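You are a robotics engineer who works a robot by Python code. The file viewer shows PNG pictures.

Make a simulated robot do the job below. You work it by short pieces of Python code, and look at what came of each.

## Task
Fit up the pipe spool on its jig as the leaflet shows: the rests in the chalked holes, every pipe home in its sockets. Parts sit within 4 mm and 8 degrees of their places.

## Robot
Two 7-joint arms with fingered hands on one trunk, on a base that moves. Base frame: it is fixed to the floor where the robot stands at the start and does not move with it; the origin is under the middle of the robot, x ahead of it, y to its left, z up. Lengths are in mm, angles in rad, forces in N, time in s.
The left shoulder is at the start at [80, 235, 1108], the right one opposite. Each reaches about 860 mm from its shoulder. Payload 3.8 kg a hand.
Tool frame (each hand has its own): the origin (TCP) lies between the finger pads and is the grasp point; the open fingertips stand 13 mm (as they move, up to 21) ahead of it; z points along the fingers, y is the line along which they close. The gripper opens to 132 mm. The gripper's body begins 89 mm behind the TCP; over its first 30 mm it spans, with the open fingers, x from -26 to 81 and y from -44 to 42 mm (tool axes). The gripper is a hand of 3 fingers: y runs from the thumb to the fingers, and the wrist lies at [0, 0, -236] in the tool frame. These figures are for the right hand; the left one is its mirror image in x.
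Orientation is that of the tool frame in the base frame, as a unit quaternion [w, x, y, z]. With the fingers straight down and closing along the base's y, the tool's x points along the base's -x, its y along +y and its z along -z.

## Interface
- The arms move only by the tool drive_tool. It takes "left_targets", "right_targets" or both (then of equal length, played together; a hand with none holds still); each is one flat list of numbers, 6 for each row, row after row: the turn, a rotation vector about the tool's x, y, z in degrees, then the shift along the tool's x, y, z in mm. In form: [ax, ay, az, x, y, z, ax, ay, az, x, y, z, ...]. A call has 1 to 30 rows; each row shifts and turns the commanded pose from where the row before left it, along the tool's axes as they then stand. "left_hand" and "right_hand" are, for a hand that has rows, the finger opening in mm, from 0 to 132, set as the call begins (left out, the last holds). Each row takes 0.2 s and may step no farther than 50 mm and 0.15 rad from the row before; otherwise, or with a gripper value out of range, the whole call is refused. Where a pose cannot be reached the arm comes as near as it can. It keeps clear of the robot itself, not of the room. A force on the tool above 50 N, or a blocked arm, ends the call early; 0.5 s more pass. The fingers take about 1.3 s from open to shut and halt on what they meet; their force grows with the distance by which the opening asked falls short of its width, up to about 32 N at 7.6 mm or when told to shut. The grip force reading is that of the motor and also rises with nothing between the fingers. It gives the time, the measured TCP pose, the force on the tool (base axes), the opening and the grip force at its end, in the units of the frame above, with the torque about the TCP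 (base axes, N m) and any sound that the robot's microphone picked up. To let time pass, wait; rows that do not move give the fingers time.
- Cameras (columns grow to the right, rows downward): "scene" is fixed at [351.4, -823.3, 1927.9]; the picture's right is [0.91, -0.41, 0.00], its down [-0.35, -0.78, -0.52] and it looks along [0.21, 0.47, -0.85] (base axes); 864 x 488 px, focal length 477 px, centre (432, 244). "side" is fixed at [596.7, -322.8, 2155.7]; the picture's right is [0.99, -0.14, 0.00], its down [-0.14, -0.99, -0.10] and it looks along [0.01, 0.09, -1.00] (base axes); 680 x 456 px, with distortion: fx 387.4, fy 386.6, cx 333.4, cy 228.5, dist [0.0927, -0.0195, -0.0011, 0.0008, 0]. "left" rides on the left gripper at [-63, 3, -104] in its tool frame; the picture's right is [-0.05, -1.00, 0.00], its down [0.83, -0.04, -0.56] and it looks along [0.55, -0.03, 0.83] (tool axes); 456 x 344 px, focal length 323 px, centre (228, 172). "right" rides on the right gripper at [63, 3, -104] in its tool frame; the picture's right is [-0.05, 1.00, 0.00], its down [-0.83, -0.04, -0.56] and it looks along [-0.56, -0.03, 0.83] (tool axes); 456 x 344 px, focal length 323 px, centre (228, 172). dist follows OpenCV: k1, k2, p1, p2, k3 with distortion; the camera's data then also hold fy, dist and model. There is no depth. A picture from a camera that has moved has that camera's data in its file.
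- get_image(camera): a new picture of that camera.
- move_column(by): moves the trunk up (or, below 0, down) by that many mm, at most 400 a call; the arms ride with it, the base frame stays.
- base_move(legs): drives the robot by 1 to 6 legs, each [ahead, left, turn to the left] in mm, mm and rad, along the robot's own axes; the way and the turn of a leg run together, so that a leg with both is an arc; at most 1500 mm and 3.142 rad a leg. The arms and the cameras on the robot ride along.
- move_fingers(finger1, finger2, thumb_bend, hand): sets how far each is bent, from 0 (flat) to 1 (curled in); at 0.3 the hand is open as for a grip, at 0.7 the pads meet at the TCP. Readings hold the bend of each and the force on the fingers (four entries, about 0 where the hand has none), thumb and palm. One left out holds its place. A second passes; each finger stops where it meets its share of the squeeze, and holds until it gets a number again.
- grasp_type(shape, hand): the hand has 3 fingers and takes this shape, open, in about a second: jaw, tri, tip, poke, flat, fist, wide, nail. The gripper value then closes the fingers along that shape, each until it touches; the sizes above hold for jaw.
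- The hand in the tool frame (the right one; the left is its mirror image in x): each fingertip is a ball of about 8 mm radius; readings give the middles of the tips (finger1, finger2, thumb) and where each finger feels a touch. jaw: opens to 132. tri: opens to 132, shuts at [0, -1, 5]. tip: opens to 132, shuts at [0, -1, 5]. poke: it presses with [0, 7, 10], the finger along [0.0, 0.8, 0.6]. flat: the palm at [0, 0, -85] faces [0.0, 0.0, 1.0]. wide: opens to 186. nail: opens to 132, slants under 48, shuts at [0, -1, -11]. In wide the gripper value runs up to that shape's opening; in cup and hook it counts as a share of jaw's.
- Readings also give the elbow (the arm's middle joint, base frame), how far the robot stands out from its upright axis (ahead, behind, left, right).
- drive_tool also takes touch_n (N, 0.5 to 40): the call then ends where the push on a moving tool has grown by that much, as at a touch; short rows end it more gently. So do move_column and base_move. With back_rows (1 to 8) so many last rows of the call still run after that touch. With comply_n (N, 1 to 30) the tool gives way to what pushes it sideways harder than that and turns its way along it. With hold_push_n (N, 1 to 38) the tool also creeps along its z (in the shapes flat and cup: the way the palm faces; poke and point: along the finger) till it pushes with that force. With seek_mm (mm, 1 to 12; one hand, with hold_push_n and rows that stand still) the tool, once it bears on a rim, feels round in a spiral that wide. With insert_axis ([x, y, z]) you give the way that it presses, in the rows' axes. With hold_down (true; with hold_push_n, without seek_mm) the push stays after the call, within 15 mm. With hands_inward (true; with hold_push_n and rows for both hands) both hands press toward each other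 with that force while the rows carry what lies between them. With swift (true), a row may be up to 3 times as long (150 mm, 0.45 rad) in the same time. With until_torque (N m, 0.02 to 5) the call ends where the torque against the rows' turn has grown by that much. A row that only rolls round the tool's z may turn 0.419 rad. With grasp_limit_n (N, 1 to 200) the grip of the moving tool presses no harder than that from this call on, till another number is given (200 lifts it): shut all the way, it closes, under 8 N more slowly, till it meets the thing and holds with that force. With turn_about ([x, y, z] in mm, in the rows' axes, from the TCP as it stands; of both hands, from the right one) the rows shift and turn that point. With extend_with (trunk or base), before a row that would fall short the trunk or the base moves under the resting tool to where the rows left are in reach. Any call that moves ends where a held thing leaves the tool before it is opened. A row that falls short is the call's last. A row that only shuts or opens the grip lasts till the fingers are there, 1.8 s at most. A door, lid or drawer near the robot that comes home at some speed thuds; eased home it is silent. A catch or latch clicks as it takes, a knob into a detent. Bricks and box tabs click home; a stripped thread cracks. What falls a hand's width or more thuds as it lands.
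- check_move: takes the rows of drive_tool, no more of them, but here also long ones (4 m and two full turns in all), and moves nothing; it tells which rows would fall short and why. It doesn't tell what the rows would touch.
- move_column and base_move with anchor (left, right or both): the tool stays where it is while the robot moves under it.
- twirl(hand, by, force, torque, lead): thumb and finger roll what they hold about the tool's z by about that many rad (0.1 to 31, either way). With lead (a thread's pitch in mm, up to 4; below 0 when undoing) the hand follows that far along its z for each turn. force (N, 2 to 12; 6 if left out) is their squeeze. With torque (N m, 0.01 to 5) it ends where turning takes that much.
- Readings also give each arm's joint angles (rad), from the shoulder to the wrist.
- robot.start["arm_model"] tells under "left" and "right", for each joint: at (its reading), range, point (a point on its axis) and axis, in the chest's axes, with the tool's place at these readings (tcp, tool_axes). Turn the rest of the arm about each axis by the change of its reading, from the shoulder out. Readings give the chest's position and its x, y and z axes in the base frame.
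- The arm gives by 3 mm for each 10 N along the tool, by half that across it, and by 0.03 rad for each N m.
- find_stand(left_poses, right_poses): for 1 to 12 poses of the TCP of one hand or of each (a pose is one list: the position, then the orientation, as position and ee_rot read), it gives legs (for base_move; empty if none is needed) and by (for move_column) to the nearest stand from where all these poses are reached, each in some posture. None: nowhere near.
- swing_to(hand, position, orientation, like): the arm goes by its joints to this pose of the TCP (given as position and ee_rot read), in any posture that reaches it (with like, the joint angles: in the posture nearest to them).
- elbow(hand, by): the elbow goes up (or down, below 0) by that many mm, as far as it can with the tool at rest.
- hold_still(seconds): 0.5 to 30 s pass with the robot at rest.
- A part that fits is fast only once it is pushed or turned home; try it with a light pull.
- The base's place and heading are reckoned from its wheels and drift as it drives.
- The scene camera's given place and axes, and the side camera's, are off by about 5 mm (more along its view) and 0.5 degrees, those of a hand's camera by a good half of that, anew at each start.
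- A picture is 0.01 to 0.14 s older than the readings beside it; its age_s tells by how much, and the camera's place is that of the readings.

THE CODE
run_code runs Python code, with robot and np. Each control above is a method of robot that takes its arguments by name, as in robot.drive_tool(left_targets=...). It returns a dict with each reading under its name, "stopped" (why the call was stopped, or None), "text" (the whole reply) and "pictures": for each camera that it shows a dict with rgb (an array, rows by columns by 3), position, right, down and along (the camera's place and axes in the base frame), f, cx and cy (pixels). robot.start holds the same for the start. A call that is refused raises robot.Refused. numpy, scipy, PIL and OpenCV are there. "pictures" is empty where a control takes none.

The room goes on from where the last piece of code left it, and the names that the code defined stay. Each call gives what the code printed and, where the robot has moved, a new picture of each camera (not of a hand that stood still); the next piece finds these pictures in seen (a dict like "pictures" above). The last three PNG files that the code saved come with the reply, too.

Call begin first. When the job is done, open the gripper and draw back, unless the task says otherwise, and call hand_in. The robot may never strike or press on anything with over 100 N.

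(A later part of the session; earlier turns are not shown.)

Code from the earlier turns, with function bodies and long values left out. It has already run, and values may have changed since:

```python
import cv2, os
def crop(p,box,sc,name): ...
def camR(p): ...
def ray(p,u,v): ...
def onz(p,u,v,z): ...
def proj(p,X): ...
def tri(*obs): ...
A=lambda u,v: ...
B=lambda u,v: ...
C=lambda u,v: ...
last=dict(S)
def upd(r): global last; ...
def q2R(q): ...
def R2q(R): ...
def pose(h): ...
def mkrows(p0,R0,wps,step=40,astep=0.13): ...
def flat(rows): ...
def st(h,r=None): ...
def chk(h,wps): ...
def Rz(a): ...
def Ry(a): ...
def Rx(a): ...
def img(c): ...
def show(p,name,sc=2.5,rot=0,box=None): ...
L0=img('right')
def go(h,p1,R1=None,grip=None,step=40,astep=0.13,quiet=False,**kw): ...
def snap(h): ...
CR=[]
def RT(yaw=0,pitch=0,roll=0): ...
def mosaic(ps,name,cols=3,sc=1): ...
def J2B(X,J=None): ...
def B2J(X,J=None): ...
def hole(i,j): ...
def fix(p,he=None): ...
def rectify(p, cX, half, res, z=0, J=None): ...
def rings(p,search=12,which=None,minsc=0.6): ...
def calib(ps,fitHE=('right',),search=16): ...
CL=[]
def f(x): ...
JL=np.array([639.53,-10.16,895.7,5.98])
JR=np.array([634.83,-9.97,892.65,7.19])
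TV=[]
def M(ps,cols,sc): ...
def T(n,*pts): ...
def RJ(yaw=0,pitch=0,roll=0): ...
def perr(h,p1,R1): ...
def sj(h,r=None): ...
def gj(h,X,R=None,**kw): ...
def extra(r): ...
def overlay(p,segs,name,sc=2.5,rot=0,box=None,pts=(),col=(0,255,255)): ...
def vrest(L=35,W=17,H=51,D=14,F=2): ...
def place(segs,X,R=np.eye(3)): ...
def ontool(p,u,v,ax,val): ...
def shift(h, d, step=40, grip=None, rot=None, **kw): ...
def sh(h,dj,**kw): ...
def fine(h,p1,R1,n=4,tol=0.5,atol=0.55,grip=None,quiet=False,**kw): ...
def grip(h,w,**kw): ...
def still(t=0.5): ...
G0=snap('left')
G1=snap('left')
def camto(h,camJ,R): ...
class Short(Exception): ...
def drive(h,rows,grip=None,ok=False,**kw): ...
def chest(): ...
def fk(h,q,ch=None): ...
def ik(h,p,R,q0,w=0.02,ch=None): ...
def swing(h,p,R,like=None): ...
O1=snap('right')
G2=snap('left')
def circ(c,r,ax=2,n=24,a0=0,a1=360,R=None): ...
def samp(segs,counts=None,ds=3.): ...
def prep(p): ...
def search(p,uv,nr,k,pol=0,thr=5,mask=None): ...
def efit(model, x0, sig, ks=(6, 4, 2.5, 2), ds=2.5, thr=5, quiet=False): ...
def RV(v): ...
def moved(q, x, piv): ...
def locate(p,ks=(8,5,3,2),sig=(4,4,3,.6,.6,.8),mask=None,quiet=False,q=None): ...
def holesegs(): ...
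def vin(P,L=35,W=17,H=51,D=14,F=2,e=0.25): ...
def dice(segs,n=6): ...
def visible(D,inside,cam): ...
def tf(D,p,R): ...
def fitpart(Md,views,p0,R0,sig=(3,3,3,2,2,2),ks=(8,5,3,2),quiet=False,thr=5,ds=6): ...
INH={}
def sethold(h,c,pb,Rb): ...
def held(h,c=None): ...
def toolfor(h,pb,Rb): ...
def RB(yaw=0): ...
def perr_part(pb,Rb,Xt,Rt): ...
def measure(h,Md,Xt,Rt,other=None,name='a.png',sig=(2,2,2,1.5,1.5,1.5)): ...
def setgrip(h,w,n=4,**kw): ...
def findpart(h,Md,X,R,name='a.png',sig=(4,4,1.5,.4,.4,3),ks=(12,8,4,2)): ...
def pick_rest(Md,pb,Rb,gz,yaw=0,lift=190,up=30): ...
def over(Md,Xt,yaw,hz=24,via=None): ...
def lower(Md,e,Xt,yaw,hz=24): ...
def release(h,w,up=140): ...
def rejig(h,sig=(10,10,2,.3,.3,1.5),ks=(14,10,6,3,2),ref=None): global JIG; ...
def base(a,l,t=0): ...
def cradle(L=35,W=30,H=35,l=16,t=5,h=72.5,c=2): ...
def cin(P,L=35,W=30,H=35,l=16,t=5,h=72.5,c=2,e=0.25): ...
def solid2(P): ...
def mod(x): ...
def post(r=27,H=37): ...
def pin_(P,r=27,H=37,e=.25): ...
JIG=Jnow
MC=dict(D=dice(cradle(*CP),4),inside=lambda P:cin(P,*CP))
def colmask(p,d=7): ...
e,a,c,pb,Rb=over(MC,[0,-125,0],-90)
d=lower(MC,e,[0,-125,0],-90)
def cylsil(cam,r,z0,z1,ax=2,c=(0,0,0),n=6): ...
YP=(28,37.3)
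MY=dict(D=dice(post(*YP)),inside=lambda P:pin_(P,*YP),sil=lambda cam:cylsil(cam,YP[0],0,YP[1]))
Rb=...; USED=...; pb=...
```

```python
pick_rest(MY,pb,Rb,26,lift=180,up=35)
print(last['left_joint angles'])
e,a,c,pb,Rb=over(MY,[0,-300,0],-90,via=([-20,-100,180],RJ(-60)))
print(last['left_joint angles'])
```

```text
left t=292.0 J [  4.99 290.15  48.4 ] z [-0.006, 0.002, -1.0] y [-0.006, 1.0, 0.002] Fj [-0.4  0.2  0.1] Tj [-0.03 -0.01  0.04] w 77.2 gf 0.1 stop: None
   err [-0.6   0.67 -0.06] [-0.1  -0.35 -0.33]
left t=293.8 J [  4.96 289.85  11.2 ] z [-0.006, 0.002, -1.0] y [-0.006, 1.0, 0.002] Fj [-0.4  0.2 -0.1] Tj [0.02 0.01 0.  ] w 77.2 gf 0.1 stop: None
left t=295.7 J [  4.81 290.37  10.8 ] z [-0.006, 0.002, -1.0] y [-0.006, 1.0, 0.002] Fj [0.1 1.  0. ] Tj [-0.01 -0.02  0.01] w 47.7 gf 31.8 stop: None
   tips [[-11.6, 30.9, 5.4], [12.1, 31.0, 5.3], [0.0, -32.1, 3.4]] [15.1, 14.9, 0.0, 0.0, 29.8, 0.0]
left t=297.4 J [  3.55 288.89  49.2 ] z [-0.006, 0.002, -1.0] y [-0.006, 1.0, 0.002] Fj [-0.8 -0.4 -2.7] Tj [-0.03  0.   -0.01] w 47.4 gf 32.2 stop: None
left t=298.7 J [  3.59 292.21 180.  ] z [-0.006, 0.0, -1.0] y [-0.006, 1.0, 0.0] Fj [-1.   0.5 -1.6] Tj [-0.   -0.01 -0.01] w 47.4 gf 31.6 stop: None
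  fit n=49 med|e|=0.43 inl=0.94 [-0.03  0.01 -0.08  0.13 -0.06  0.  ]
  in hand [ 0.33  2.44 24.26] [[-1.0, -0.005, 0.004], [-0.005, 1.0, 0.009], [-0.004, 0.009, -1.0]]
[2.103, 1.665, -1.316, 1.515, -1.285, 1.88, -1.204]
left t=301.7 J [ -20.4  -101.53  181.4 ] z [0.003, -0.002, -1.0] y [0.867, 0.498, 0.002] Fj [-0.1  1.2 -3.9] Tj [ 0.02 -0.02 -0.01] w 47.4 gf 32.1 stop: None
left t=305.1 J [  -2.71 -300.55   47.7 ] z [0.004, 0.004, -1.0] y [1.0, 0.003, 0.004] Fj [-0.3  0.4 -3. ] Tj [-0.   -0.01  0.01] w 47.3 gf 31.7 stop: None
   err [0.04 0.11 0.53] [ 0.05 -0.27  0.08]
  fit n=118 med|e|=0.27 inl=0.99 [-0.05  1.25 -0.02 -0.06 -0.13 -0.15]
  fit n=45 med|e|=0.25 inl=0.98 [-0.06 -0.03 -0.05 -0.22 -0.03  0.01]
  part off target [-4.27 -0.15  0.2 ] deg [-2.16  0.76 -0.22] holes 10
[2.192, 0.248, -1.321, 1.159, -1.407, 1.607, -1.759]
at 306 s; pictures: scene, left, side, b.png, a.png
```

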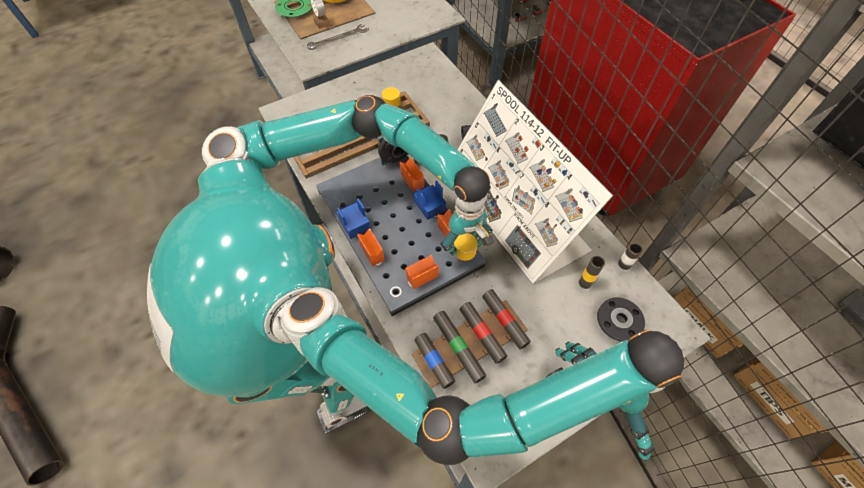

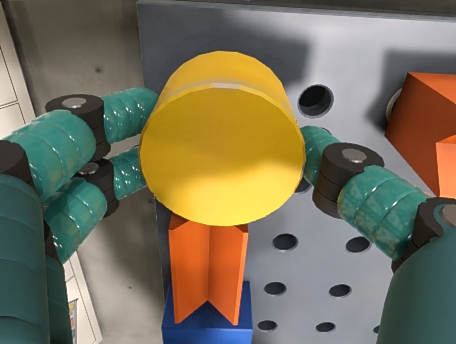

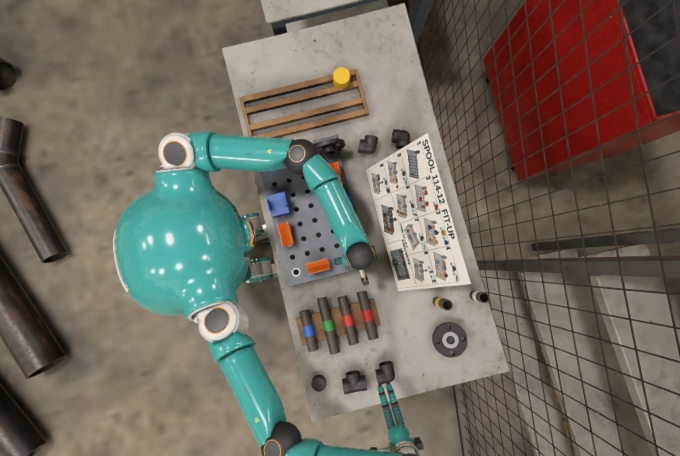

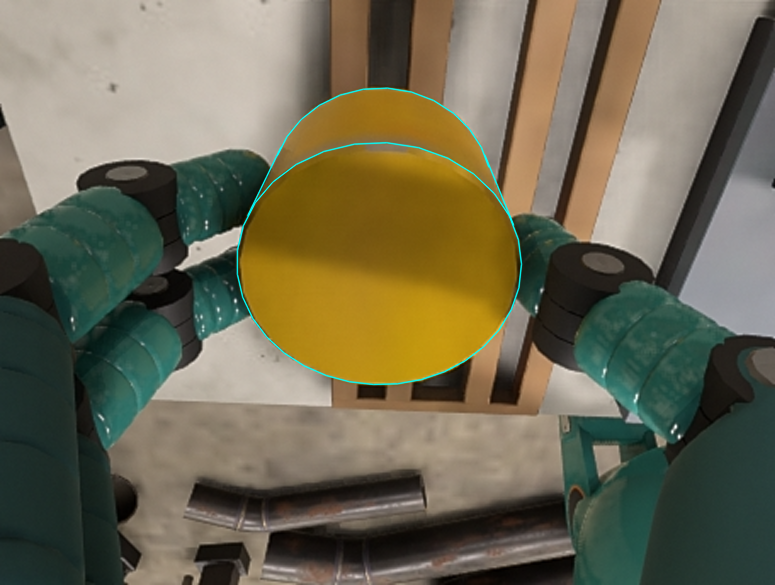

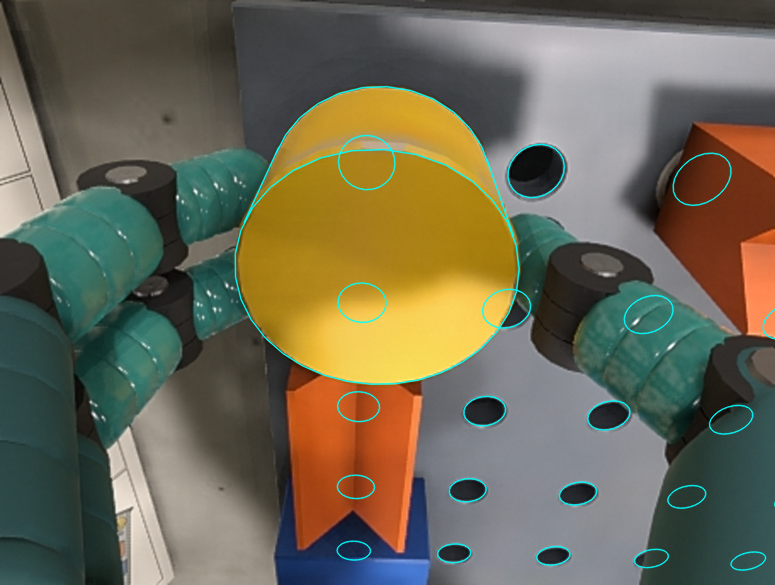

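```python
print(c['corr'],B2J(c['tp']),B2J(c['position']),B2J(pb),c['tR'].T@(pb-c['tp']),c['tR'].T@(c['position']-c['tp']),INH['left'][0])
p=snap('left');print(p['tR'].T@(p['position']-p['tp']),np.round(camR(p)@p['tR'],4),last['left_position'])
print(G2['tR'].T@(G2['position']-G2['tp']),np.round(camR(G2)@G2['tR'],4))
print(proj(c,J2B([0,-300,0])),proj(c,pb),proj(c,J2B([0,-300,24])))
```

```text
[-0.05  1.25 -0.02 -0.06 -0.13 -0.15] [  -2.45 -299.43   47.38] [  -2.36 -358.43  153.02] [  -4.27 -300.15   24.2 ] [-0.82 -1.94 23.16] [ -58.55    0.6  -105.9 ] [ 0.33  2.44 24.26]
[ -62.45    0.06 -106.15] [[-0.05 -1.   -0.  ]
 [ 0.83 -0.04 -0.55]
 [ 0.55 -0.03  0.83]] [668.9, -310.1, 943.1]
[ -62.14    1.62 -104.98] [[-0.05 -1.   -0.  ]
 [ 0.83 -0.04 -0.55]
 [ 0.55 -0.03  0.83]]
[[215.68  96.96]] [[224.02 117.58]] [[214.15 117.23]]
at 306 s; pictures: none, as the robot has not moved
```

```python
for nm,L in(('CL',CL),('TV',TV),('G',[G0,G1,G2]),('CR',CR+[O1])):
    for p in L:
        Rc=camR(p)@p['tR'];print(nm,p['tR'].T@(p['position']-p['tp']),np.round(Rc[2]*1000),np.round(Rc[0]*1000))
for i in range(4):
    r=still();p=snap('left');print(last['left_position'],p['position'],p['tR'].T@(p['position']-p['tp']),last['chest position'])
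```

```text
CL [ -61.32    4.42 -105.95] [554. -32. 832.] [ -53. -999.   -3.]
CL [ -61.32    2.5  -106.11] [555. -27. 831.] [ -51. -999.    2.]
CL [ -62.32    3.1  -105.61] [555. -31. 831.] [ -52. -999.   -2.]
CL [ -62.16    3.19 -106.2 ] [555. -28. 831.] [ -51. -999.    0.]
CL [ -61.12    2.25 -104.7 ] [554. -29. 832.] [ -53. -999.   -0.]
CL [ -64.34    2.87 -104.9 ] [554. -31. 832.] [ -51. -999.   -3.]
CL [ -61.51    3.83 -105.98] [554. -30. 832.] [ -52. -999.   -1.]
TV [ -64.65    3.26 -104.35] [553. -28. 833.] [ -52. -999.    1.]
TV [ -62.27    3.98 -104.58] [554. -31. 832.] [ -55. -998.   -0.]
TV [ -61.58    2.58 -105.28] [553. -26. 833.] [ -49. -999.    2.]
TV [ -63.25    2.25 -105.53] [554. -26. 832.] [ -50. -999.    2.]
G [ -61.53    4.7  -104.52] [552. -28. 833.] [ -51. -999.   -0.]
G [ -61.66    3.08 -105.92] [553. -28. 833.] [ -49. -999.   -1.]
G [ -62.14    1.62 -104.98] [554. -32. 832.] [ -53. -999.   -3.]
CR [  62.74    4.15 -105.25] [-556.  -30.  831.] [-52. 999.   2.]
CR [  63.67    3.7  -104.61] [-556.  -29.  831.] [-54. 999.  -1.]
CR [  62.98    4.44 -106.97] [-553.  -29.  833.] [-54. 998.  -1.]
CR [  63.16    4.61 -104.01] [-556.  -27.  831.] [-52. 999.  -2.]
CR [  63.83    2.81 -104.93] [-554.  -28.  832.] [-52. 999.  -1.]
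CR [  61.59    2.15 -106.01] [-554.  -29.  832.] [-54. 999.  -1.]
CR [  63.17    2.71 -104.29] [-553.  -31.  832.] [-53. 999.   3.]
CR [  62.47    4.41 -104.39] [-556.  -27.  831.] [-53. 999.  -3.]
[669.0, -310.1, 943.1] [ 675.5 -372.8 1048.9] [ -62.45    0.06 -106.15] [219.9, -206.9, 1101.0]
[669.0, -310.1, 943.1] [ 675.5 -372.8 1048.9] [ -62.45    0.06 -106.15] [219.9, -206.9, 1101.0]
[669.0, -310.1, 943.1] [ 675.5 -372.8 1048.9] [ -62.45    0.06 -106.15] [219.9, -206.9, 1101.0]
[669.0, -310.1, 943.1] [ 675.5 -372.8 1048.9] [ -62.45    0.06 -106.15] [219.9, -206.9, 1101.0]
at 308 s; pictures: scene, side
```

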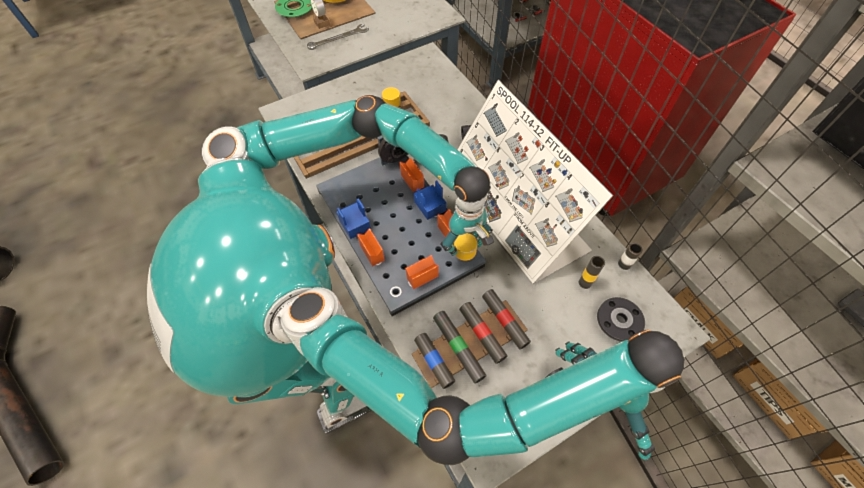

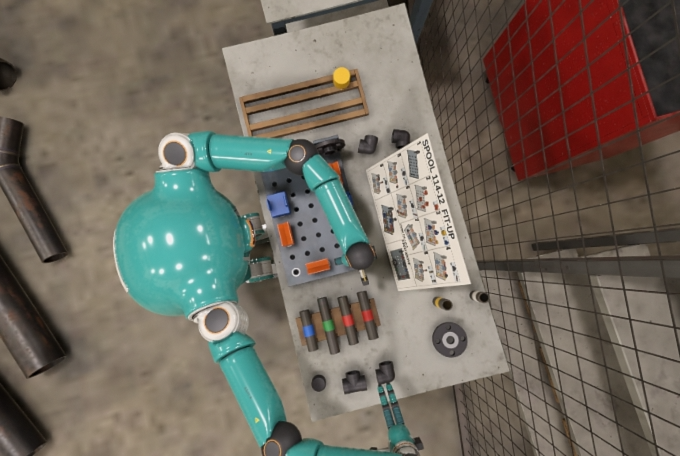

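```python
def orth(R):
    U,_,Vt=np.linalg.svd(R);return U@Vt
MNT={}
for h,L in(('left',CL+TV+[G0,G1,G2]),('right',CR+[O1,L0]*0+[O1])):
    MNT[h]=(np.mean([p['tR'].T@(p['position']-p['tp']) for p in L],0),orth(np.mean([camR(p)@p['tR'] for p in L],0)))
print(MNT)
def toolpose(p,h):
    R=orth(camR(p)).T@MNT[h][1];return np.array(p['position'])-R@MNT[h][0],R
r=robot.drive_tool(left_targets=[0.]*6);print(r['pictures'].keys())
for d in ([1,0,0],[1,0,0],[1,0,0],[1,0,0],[0,1,0],[0,-1,0],[0,0,3],[0,0,-3]):
    shift('left',Rz(JIG[3])@np.array(d,float));p=img('left');a,R=toolpose(p,'left')
    print(d,B2J(a),np.round(Rz(JIG[3]).T@R[:,2]*1000,1),B2J(pose('left')[0]))
```

```text
{'left': (array([ -62.23,    3.12, -105.33]), array([[-0.05, -1.  , -0.  ],
       [ 0.83, -0.04, -0.55],
       [ 0.55, -0.03,  0.83]])), 'right': (array([  62.95,    3.62, -105.06]), array([[-0.05,  1.  , -0.  ],
       [-0.83, -0.04, -0.56],
       [-0.55, -0.03,  0.83]]))}
dict_keys([])
[1, 0, 0] [  -4.08 -300.51   47.26] [    1.5     6.2 -1000. ] [  -2.69 -299.35   47.3 ]
[1, 0, 0] [  -3.2  -301.39   48.16] [    2.4     6.3 -1000. ] [  -0.9  -302.45   48.2 ]
[1, 0, 0] [  -0.3  -301.87   48.42] [    1.9     5.7 -1000. ] [  -0.57 -301.18   47.6 ]
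[1, 0, 0] [   0.3  -300.59   46.15] [    3.1     7.8 -1000. ] [  -0.15 -301.02   46.8 ]
[0, 1, 0] [  -0.74 -300.23   46.45] [    1.7     4.6 -1000. ] [   1.16 -300.05   46.5 ]
[0, -1, 0] [  -1.19 -302.1    46.41] [    0.9     5.5 -1000. ] [   0.15 -301.05   47.  ]
[0, 0, 3] [  -0.74 -301.54   50.41] [    2.6     7.2 -1000. ] [  -1.48 -300.28   50.  ]
[0, 0, -3] [  -0.57 -301.72   46.42] [    2.6     5.7 -1000. ] [  -0.03 -299.93   47.4 ]
at 312 s; pictures: scene, left, side
```

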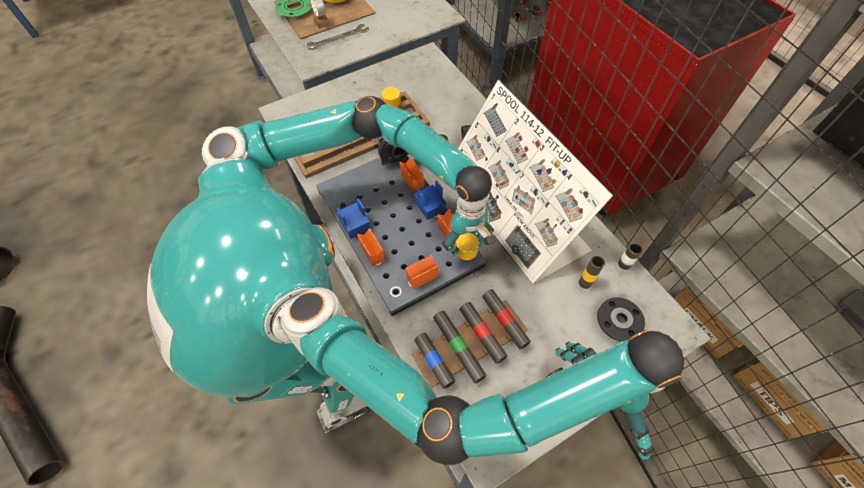

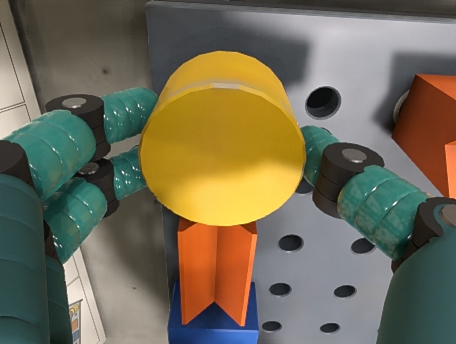

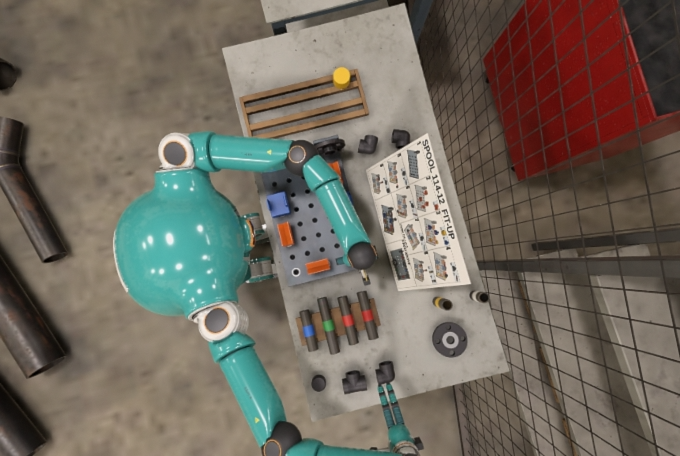

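```python
def snap(h):
    r=robot.get_image(camera=h); p=dict(r['pictures'][h])
    p['tp'],p['tR']=toolpose(p,h); p['h']=h; return p
YP=(28,36.8)
MY=dict(D=dice([circ([0,0,0],28,n=32),circ([0,0,36],28,n=32,a0=0,a1=360)]),inside=lambda P:pin_(P,28,36),sil=lambda cam:cylsil(cam,28,0,36))
INH['left']=(np.array([0.3,1.2,23.5]),INH['left'][1])
for i in range(2):
    e,a,c,pb,Rb=measure('left',MY,[0,-300,24],RB(-90),sig=(3,3,2,.4,.4,.01));print(B2J(c['tp']),c['tR'].T@(pb-c['tp']))
```

```text
fit n=113 med|e|=0.27 inl=0.96 [-1.56  1.22  1.34 -0.04 -0.01 -0.06]
  fit n=44 med|e|=0.28 inl=0.91 [-0.03 -0.18  0.16 -0.05  0.01  0.  ]
  part off target [-0.6  -0.88  1.45] deg [-0.35  0.5  -0.18] holes 11
[  -2.2  -300.4    47.78] [-0.6   1.54 22.33]
  fit n=113 med|e|=0.26 inl=0.96 [-1.53  1.29  1.4  -0.06 -0.01 -0.04]
  fit n=44 med|e|=0.29 inl=0.91 [-0.04 -0.17  0.1  -0.04  0.01  0.  ]
  part off target [-0.56 -0.91  1.57] deg [-0.34  0.47 -0.16] holes 11
[  -2.15 -300.43   47.93] [-0.59  1.54 22.37]
at 313 s; pictures: scene, side, a.png
```

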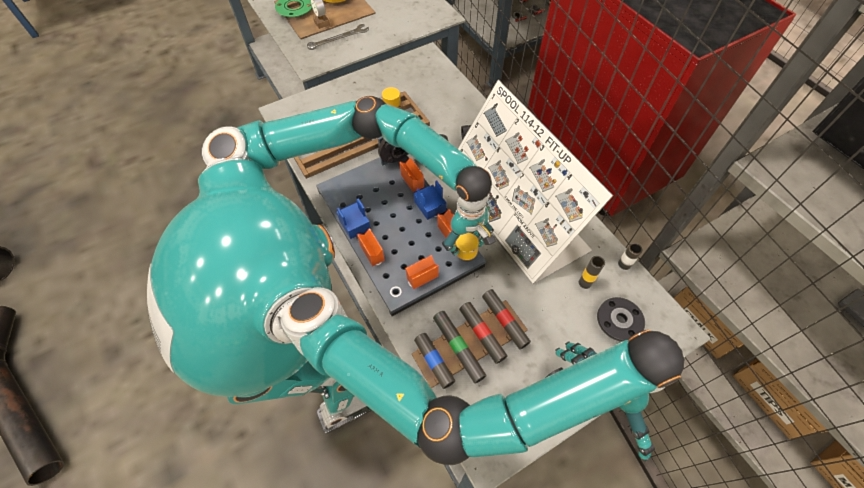

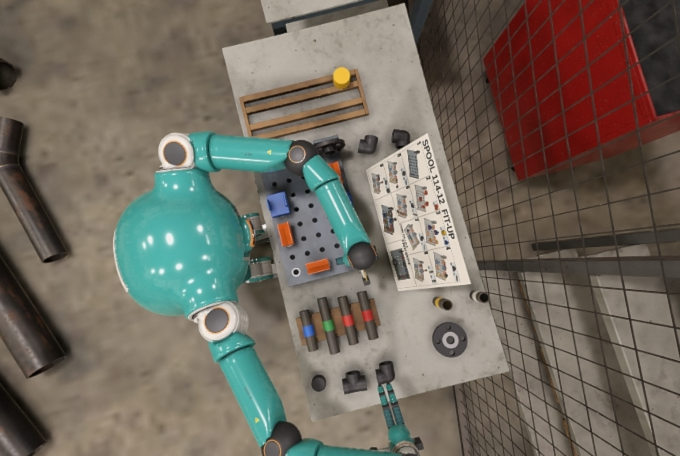

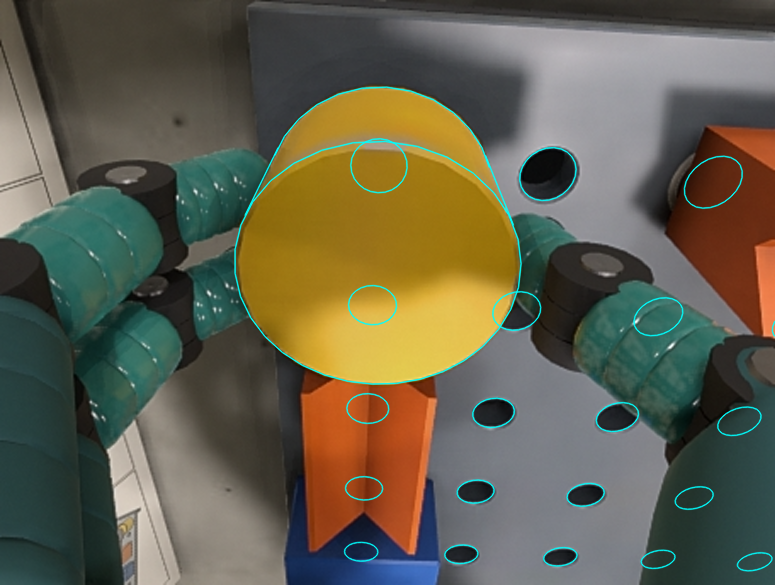

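```python
def lower(Md,e,Xt,yaw,hz=24,sig=(2,2,2,1.5,1.5,1.5)):
    h='left'
    sh(h,[-e[0],-e[1],-4],step=2,touch_n=6,ok=True)
    r=sh(h,[0,0,-(hz+e[2])+4-5],step=3,touch_n=10,ok=True)
    out=measure(h,Md,Xt,RB(yaw),sig=sig);sj(h);return out[0][2]
d=lower(MY,e*[1,0.6,1],[0,-300,0],-90,sig=(3,3,2,.4,.4,.01))
```

```text
left t=314.1 J [   0.72 -300.41   44.3 ] z [0.0, 0.006, -1.0] y [1.0, 0.003, 0.0] Fj [ 0.2  0.3 -2. ] Tj [ 0.02  0.02 -0.01] w 47.3 gf 32.0 stop: None
left t=316.6 J [   1.3  -299.67   24.1 ] z [0.003, 0.006, -1.0] y [1.0, 0.003, 0.003] Fj [ 0.5 -0.4 -1.9] Tj [-0.02 -0.05 -0.02] w 47.4 gf 31.4 stop: stopped in row 9 (left hand): the force on the tool changed by as much as was asked; the commanded pose now lies on the row's line, as far along as the tool got
  fit n=84 med|e|=0.33 inl=0.95 [-2.49  0.98  1.5  -0.03  0.03 -0.02]
  fit n=42 med|e|=0.24 inl=0.88 [ 0.05 -0.1   0.12 -0.04  0.    0.  ]
  part off target [ 0.72 -0.32  1.85] deg [-0.27  0.29 -0.13] holes 7
left t=317.1 J [   1.3  -299.67   24.1 ] z [0.003, 0.006, -1.0] y [1.0, 0.003, 0.003] Fj [-0.2  0.3 -0.6] Tj [ 0.   -0.05 -0.02] w 47.4 gf 32.2 stop: None
at 317 s; pictures: scene, left, side, a.png
```

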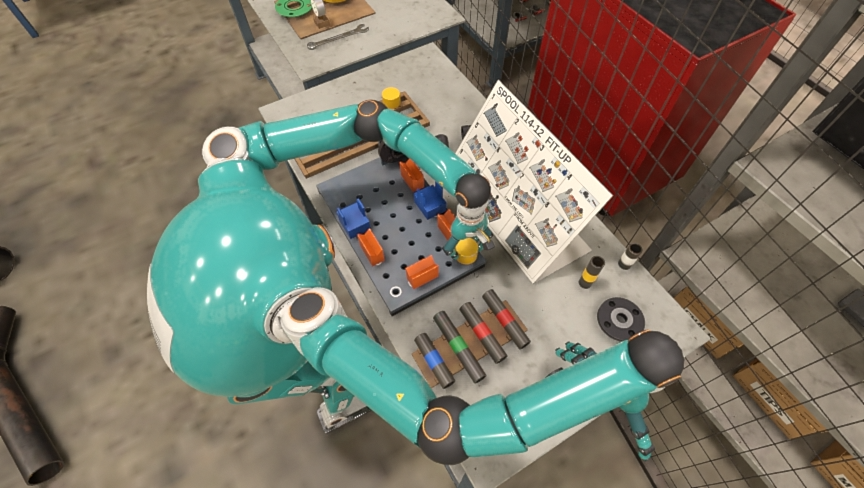

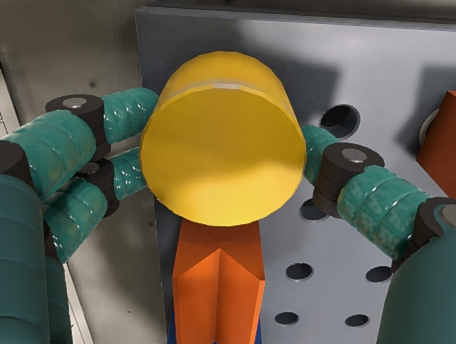

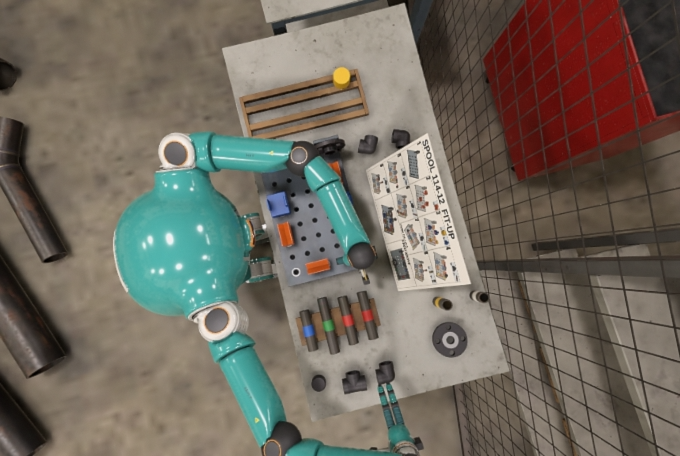

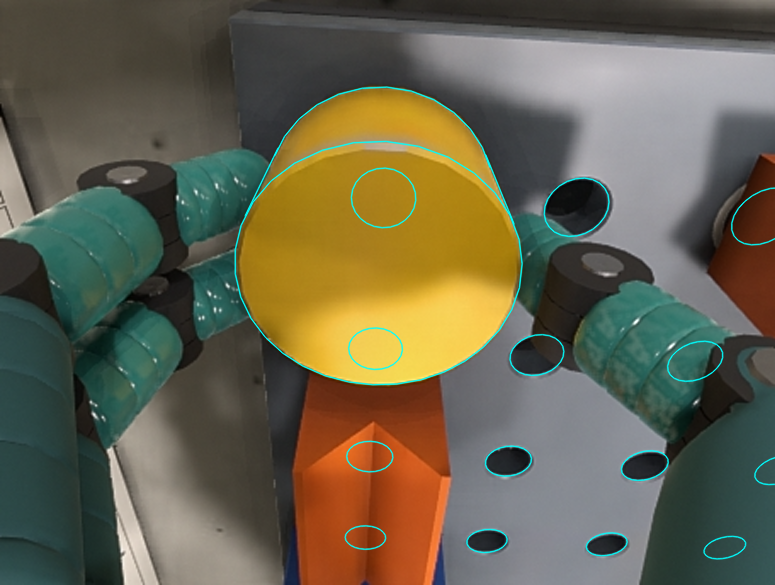

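```python
release('left',72,up=140);USED|={(6,0)}
gj('left',[0,-50,180],RJ(-45));gj('left',[106,291,170],RJ(0),grip=76);print(last['left_joint angles'])
gj('left',[106,291,85],RJ(0));still()
pb,Rb=findpart('left',MY,[100.8,291,-13],RB(0),'c.png',sig=(4,4,1,.2,.2,.01))
def fine(h,p1,R1,n=1,tol=1.0,atol=0.6,grip=None,quiet=False,**kw):
    r=go(h,p1,R1,grip=grip,quiet=True,**kw)
    if not quiet: sj(h,r)
    return r
pick_rest(MY,pb,Rb,26,lift=180,up=35)
INH['left']=(INH['left'][0],np.array([[-1.,0,0],[0,1,0],[0,0,-1]]))
gj('left',[-60,-100,180],RJ(0))
tp,tR=toolfor('left',J2B([-200,-300,24]),RB(0))
go('left',tp+[0,0,110],tR);go('left',tp,tR)
e,a,c,pb,Rb=measure('left',MY,[-200,-300,24],RB(0),sig=(3,3,2,.4,.4,.01));print(last['left_joint angles'])
```

```text
left t=318.9 J [   2.17 -299.96   21.3 ] z [0.0, 0.006, -1.0] y [1.0, 0.003, 0.0] Fj [-0.3 -0.4  0.4] Tj [-0.01  0.    0.01] w 70.5 gf 0.0 stop: None
left t=320.1 J [  -0.41 -299.69   73.5 ] z [0.0, 0.006, -1.0] y [1.0, 0.003, 0.0] Fj [ 0.2  0.3 -0.3] Tj [-0.01  0.03  0.03] w 70.8 gf 0.1 stop: None
left t=321.0 J [   0.18 -299.75  164.3 ] z [0.002, 0.004, -1.0] y [1.0, 0.003, 0.002] Fj [ 0.6 -0.6 -0.2] Tj [0.01 0.01 0.02] w 70.8 gf 0.0 stop: None
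left t=322.9 J [ -1.35 -51.04 180.1 ] z [0.006, 0.004, -1.0] y [0.702, 0.712, 0.007] Fj [ 0.5 -0.2  0.4] Tj [0.   0.   0.02] w 70.8 gf 0.1 stop: None
left t=325.1 J [107.12 291.83 169.1 ] z [-0.004, -0.002, -1.0] y [-0.002, 1.0, -0.002] Fj [0.9 0.4 0.7] Tj [ 0.05 -0.01  0.02] w 74.2 gf 0.0 stop: None
[2.098, 1.325, -1.307, 0.979, -1.436, 1.89, -1.424]
left t=326.2 J [105.75 290.27  85.1 ] z [-0.002, 0.002, -1.0] y [-0.002, 1.0, 0.002] Fj [0.1 1.1 0.5] Tj [-0.02 -0.02  0.04] w 74.2 gf 0.1 stop: None
  fit n=53 med|e|=0.28 inl=0.89 [ 0.05 -0.13  0.31 -0.02 -0.01 -0.  ]
  found [ 99.87 291.99 -11.54] [-0.02 -0.05  0.  ]
left t=327.4 J [ 99.74 291.5   47.4 ] z [0.004, -0.002, -1.0] y [0.006, 1.0, -0.002] Fj [-0.2  0.2  0.3] Tj [0.02 0.02 0.  ] w 74.2 gf 0.0 stop: None
left t=329.1 J [ 99.31 293.15  16.1 ] z [0.004, -0.0, -1.0] y [0.006, 1.0, -0.0] Fj [0.7 0.6 0.1] Tj [ 0.03 -0.04  0.  ] w 74.2 gf 0.1 stop: None
left t=331.2 J [ 99.32 293.25  15.8 ] z [0.004, -0.0, -1.0] y [0.006, 1.0, -0.0] Fj [ 0.3 -0.2  0.8] Tj [ 0.02  0.01 -0.02] w 46.8 gf 31.8 stop: None
   tips [[-12.3, 29.0, 4.7], [11.8, 28.1, 5.0], [0.6, -34.8, 3.9]] [15.7, 15.6, 0.0, 0.0, 31.2, 0.0]
left t=333.0 J [100.01 292.18  53.  ] z [0.004, -0.0, -1.0] y [0.006, 1.0, -0.0] Fj [-0.   0.5 -3.2] Tj [ 0.04 -0.02  0.02] w 46.7 gf 32.1 stop: None
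left t=334.3 J [ 99.73 293.31 180.  ] z [0.004, -0.002, -1.0] y [0.008, 1.0, -0.002] Fj [ 0.5 -0.3 -2.4] Tj [ 0.06  0.01 -0.03] w 46.7 gf 32.0 stop: None
  fit n=45 med|e|=0.27 inl=0.96 [-0.02 -0.    0.14  0.09  0.21 -0.  ]
  in hand [-0.75 -1.29 27.14] [[-1.0, 0.004, -0.004], [0.004, 1.0, 0.01], [0.004, 0.01, -1.0]]
left t=337.5 J [ -59.81 -100.53  177.1 ] z [0.002, 0.004, -1.0] y [-0.004, 1.0, 0.004] Fj [ 0.5 -0.1 -2.4] Tj [0.02 0.02 0.03] w 46.6 gf 32.6 stop: None
left t=339.4 pos [ 470.7 -328.2 1059.6] z [-0.002, -0.002, -1.0] y [-0.11, 0.994, -0.002] F [-0.6, 0.7, -2.6] T [-0.01, 0.0, -0.02] w 46.6 gf 31.7 stop: None
left t=340.4 pos [ 472.4 -328.8  947.9] z [-0.004, -0.0, -1.0] y [-0.098, 0.995, 0.0] F [-0.2, -0.2, -2.7] T [-0.01, 0.01, 0.01] w 46.6 gf 32.2 stop: None
  fit n=9 med|e|=0.29 inl=1.00 [-2.62  0.77  0.9   0.06  0.06  0.09]
  fit n=41 med|e|=0.28 inl=0.90 [ 0.02 -0.1   0.06 -0.13  0.1   0.  ]
  part off target [-1.72  0.96  1.28] deg [-0.45  0.52 -0.22] holes 1
[2.41, 0.293, -1.408, 1.798, -1.215, 1.358, 0.398]
at 341 s; pictures: scene, left, side, c.png, b.png, a.png
```

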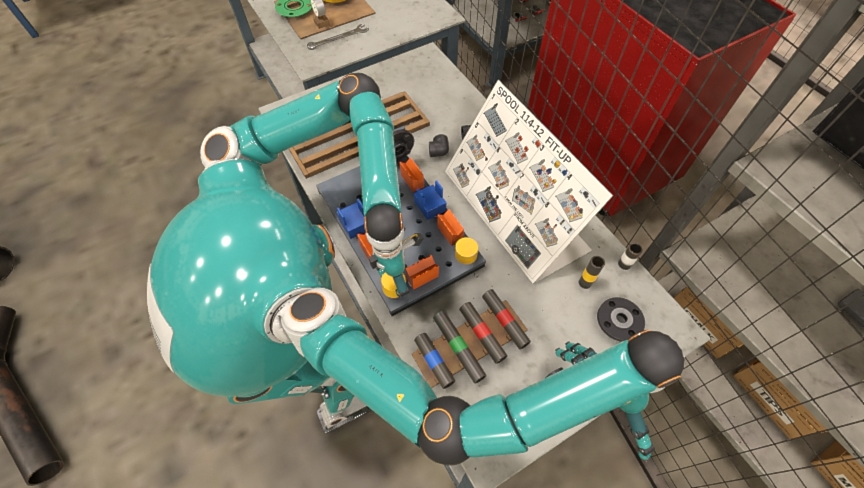

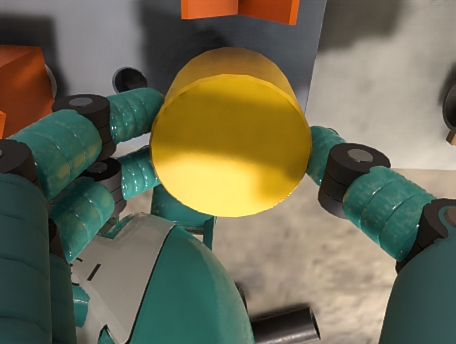

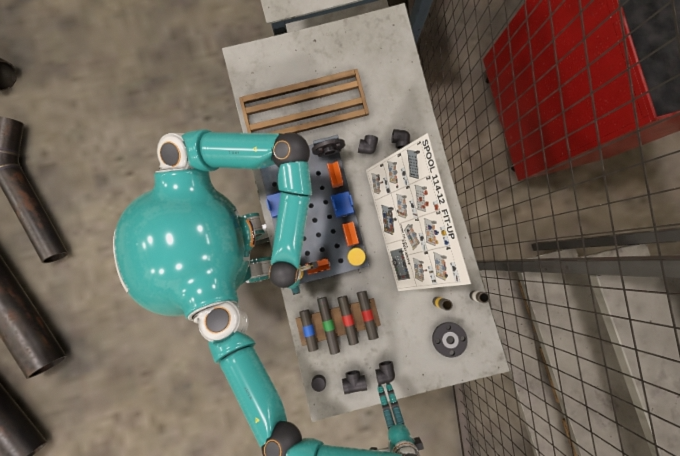

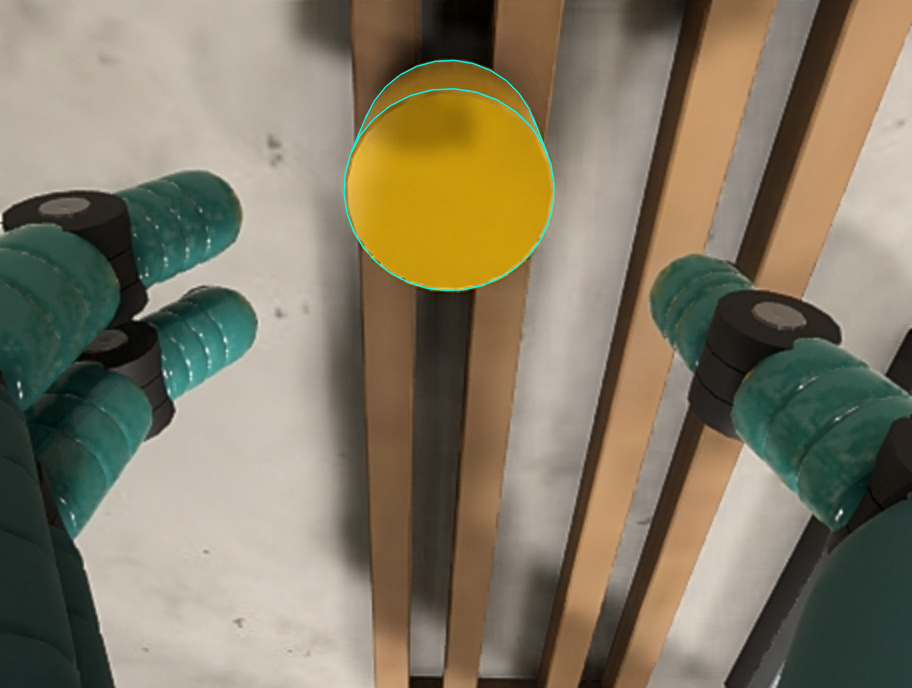

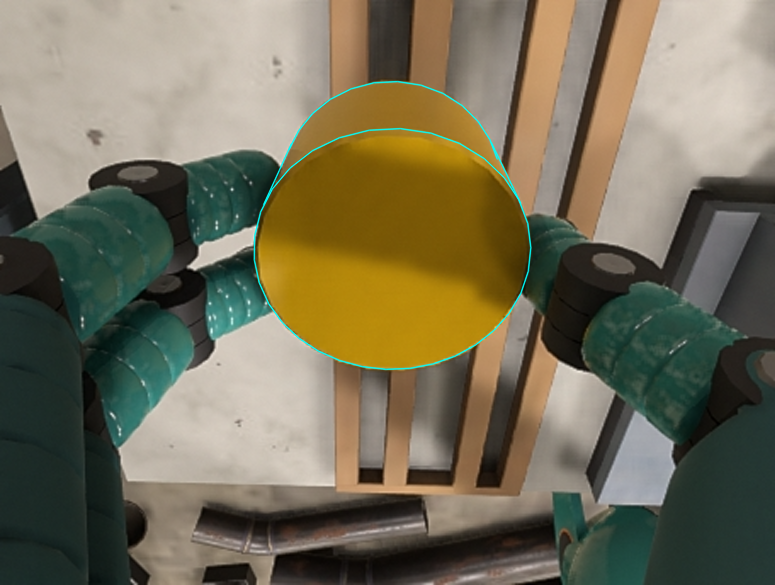

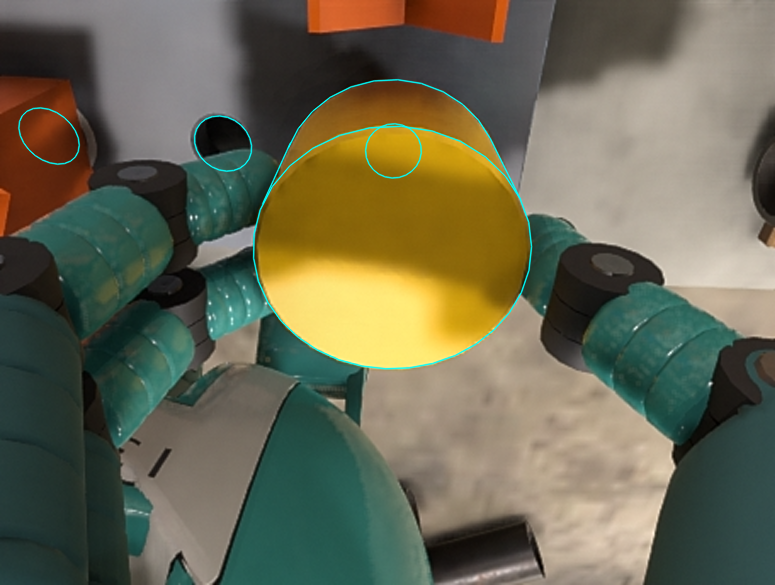

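```python
d=lower(MY,e,[-200,-300,0],0,sig=(3,3,2,.4,.4,.01))
```

```text
left t=341.8 J [-198.32 -300.     49.2 ] z [-0.002, -0.002, -1.0] y [0.006, 1.0, -0.002] Fj [-0.7  0.5 -1.6] Tj [-0.03 -0.01  0.  ] w 46.6 gf 32.0 stop: None
left t=344.3 J [-199.08 -301.53   27.8 ] z [-0.002, 0.002, -1.0] y [0.006, 1.0, 0.002] Fj [ 0.   0.3 -0.6] Tj [ 0.05 -0.06  0.04] w 46.6 gf 32.5 stop: stopped in row 9 (left hand): the force on the tool changed by as much as was asked; the commanded pose now lies on the row's line, as far along as the tool got
  fit n=3 med|e|=0.15 inl=1.00 [-0.75  0.39  0.25  0.01  0.01  0.02]
  fit n=41 med|e|=0.21 inl=0.90 [-0.   -0.06  0.15 -0.12  0.02  0.  ]
  part off target [0.52 0.18 1.51] deg [-0.26  0.38 -0.21] holes 1
left t=344.8 J [-198.68 -301.57   27.8 ] z [-0.002, 0.002, -1.0] y [0.006, 1.0, 0.002] Fj [-1.3  1.6  0.7] Tj [ 0.06 -0.02  0.  ] w 46.6 gf 32.1 stop: None
at 345 s; pictures: scene, left, side, a.png
```

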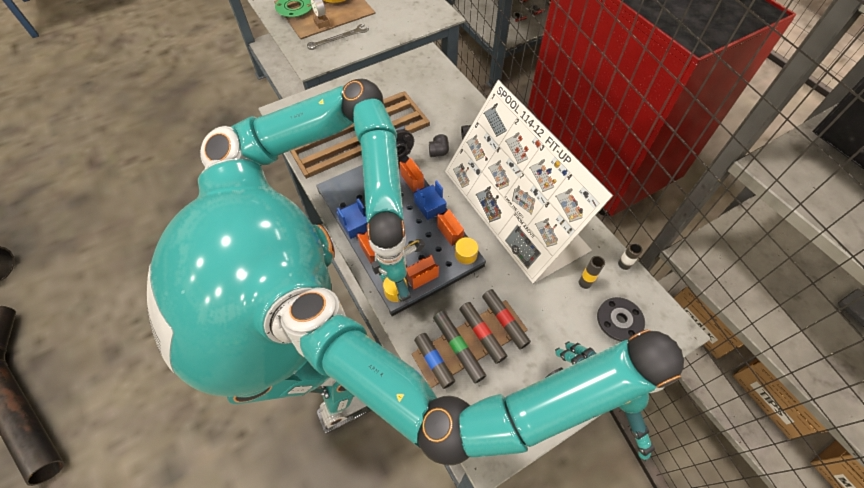

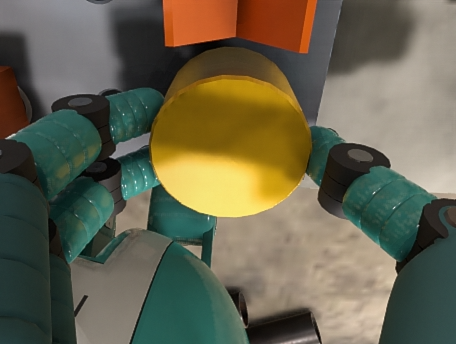

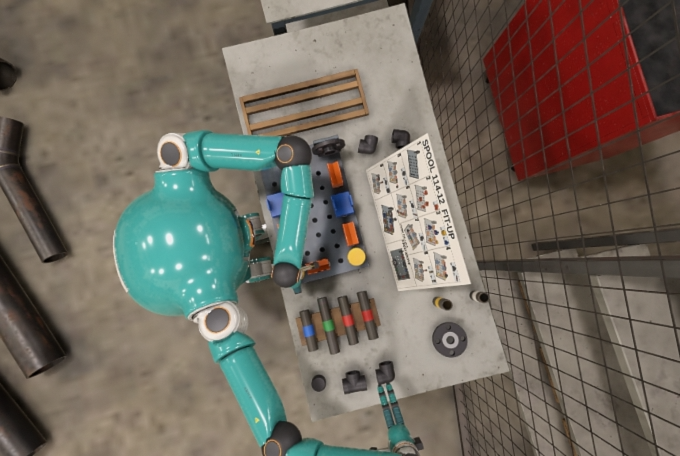

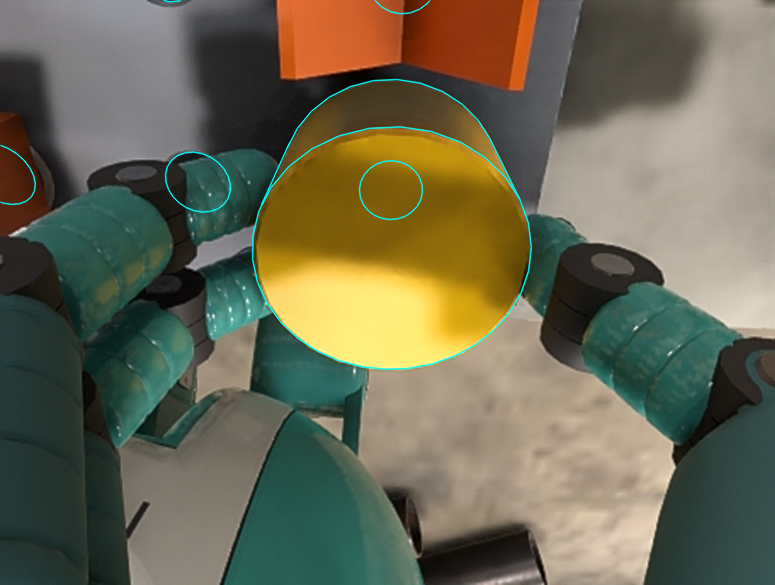

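```python
release('left',68,up=140);USED|={(6,4)}
gj('left',[-30,0,190],RJ(0));gj('left',[30,170,180],RJ(0))
JIGS={'left':JIG.copy(),'right':JIG+(JR-JL)};CUR='left'
def use(h):
    global JIG,CUR
    JIGS[CUR]=JIG.copy();JIG=JIGS[h].copy();CUR=h
use('right')
gj('right',[-20,-500,190],RJ(0));gj('right',[-80,-190,180],RJ(0,-20));print(last['right_joint angles'])
rejig('right')
PV=[]
for X,R in [([-50,-490,130],RJ(0,-28)),([-60,-500,110],RJ(-70,0)),([-60,-660,100],RJ(0,-28)),([-110,-670,90],RJ(0,5))]:
    gj('right',X,R);still();PV.append(snap('right'));print(last['right_joint angles'])
mosaic(PV,'a.png',2,1.7)
```

```text
left t=346.6 J [-198.87 -300.44   26.2 ] z [-0.002, -0.002, -1.0] y [0.006, 1.0, -0.002] Fj [-0.5  0.6  0.5] Tj [-0.01  0.01 -0.03] w 68.2 gf 0.1 stop: None
left t=347.8 J [-198.52 -300.98   75.7 ] z [-0.002, -0.002, -1.0] y [0.006, 1.0, -0.002] Fj [ 0.6 -0.5  0.8] Tj [ 0.01 -0.02  0.03] w 67.9 gf 0.2 stop: None
left t=348.8 J [-198.68 -301.57  167.5 ] z [-0.002, -0.002, -1.0] y [0.006, 1.0, -0.002] Fj [-0.3 -0.5  0.2] Tj [ 0.01  0.01 -0.02] w 67.9 gf 0.1 stop: None
left t=351.1 J [-29.79  -0.01 190.1 ] z [-0.004, -0.004, -1.0] y [0.004, 1.0, -0.004] Fj [ 0.1 -0.   0.9] Tj [ 0.02 -0.02  0.03] w 67.9 gf 0.0 stop: None
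left t=352.5 J [ 29.09 172.61 181.8 ] z [0.0, 0.0, -1.0] y [0.0, 1.0, 0.0] Fj [-0.3  0.6  0.8] Tj [ 0.02 -0.01  0.  ] w 67.9 gf 0.1 stop: None
right t=354.3 J [ -20.25 -499.58  190.05] z [0.004, -0.002, -1.0] y [0.001, 1.0, -0.002] Fj [0.4 0.  0.3] Tj [ 0.    0.01 -0.02] w 185.4 gf 0.0 stop: None
right t=356.4 J [ -80.39 -189.83  182.95] z [-0.345, -0.002, -0.939] y [0.001, 1.0, -0.002] Fj [-0.8 -0.8  0.4] Tj [ 0.    0.01 -0.02] w 185.4 gf 0.1 stop: None
[2.269, 0.852, -1.267, 1.604, 2.295, -1.831, -0.206]
  fit n=294 med|e|=0.25 inl=0.94 [-0.28  1.2  -0.36 -0.02 -0.04 -0.05]
JIG [635.43 -10.61 892.65   7.18] -> [635.52 -11.75 892.65   7.24] holes 19
right t=358.9 J [ -49.14 -491.68  127.35] z [-0.472, 0.004, -0.882] y [-0.0, 1.0, 0.005] Fj [ 0.4 -0.2  0. ] Tj [0.01 0.01 0.  ] w 185.4 gf 0.0 stop: None
[2.136, 1.442, -1.548, 1.546, 2.149, -2.019, -0.965]
right t=362.0 J [ -59.72 -499.61  110.25] z [0.008, 0.001, -1.0] y [0.94, 0.341, 0.008] Fj [ 0.1 -0.1  0.1] Tj [-0.01 -0.02  0.04] w 185.4 gf 0.1 stop: None
[2.213, 1.785, -1.543, 2.033, 1.925, -1.62, 0.351]
right t=365.1 J [ -59.18 -660.46   98.75] z [-0.47, 0.003, -0.882] y [0.003, 1.0, 0.002] Fj [0.2 0.4 0.2] Tj [-0.04 -0.01 -0.03] w 185.4 gf 0.2 stop: None
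[2.159, 1.59, -1.801, 1.257, 1.939, -2.009, -1.508]
right t=367.0 J [-109.23 -668.82   90.85] z [0.09, 0.001, -0.996] y [-0.006, 1.0, 0.0] Fj [ 0.5 -0.6  0. ] Tj [ 0.    0.02 -0.02] w 185.4 gf 0.0 stop: None
[2.269, 2.178, -1.717, 1.897, 1.792, -1.6, -1.414]
at 367 s; pictures: scene, right, left, side, c.png, a.png
```

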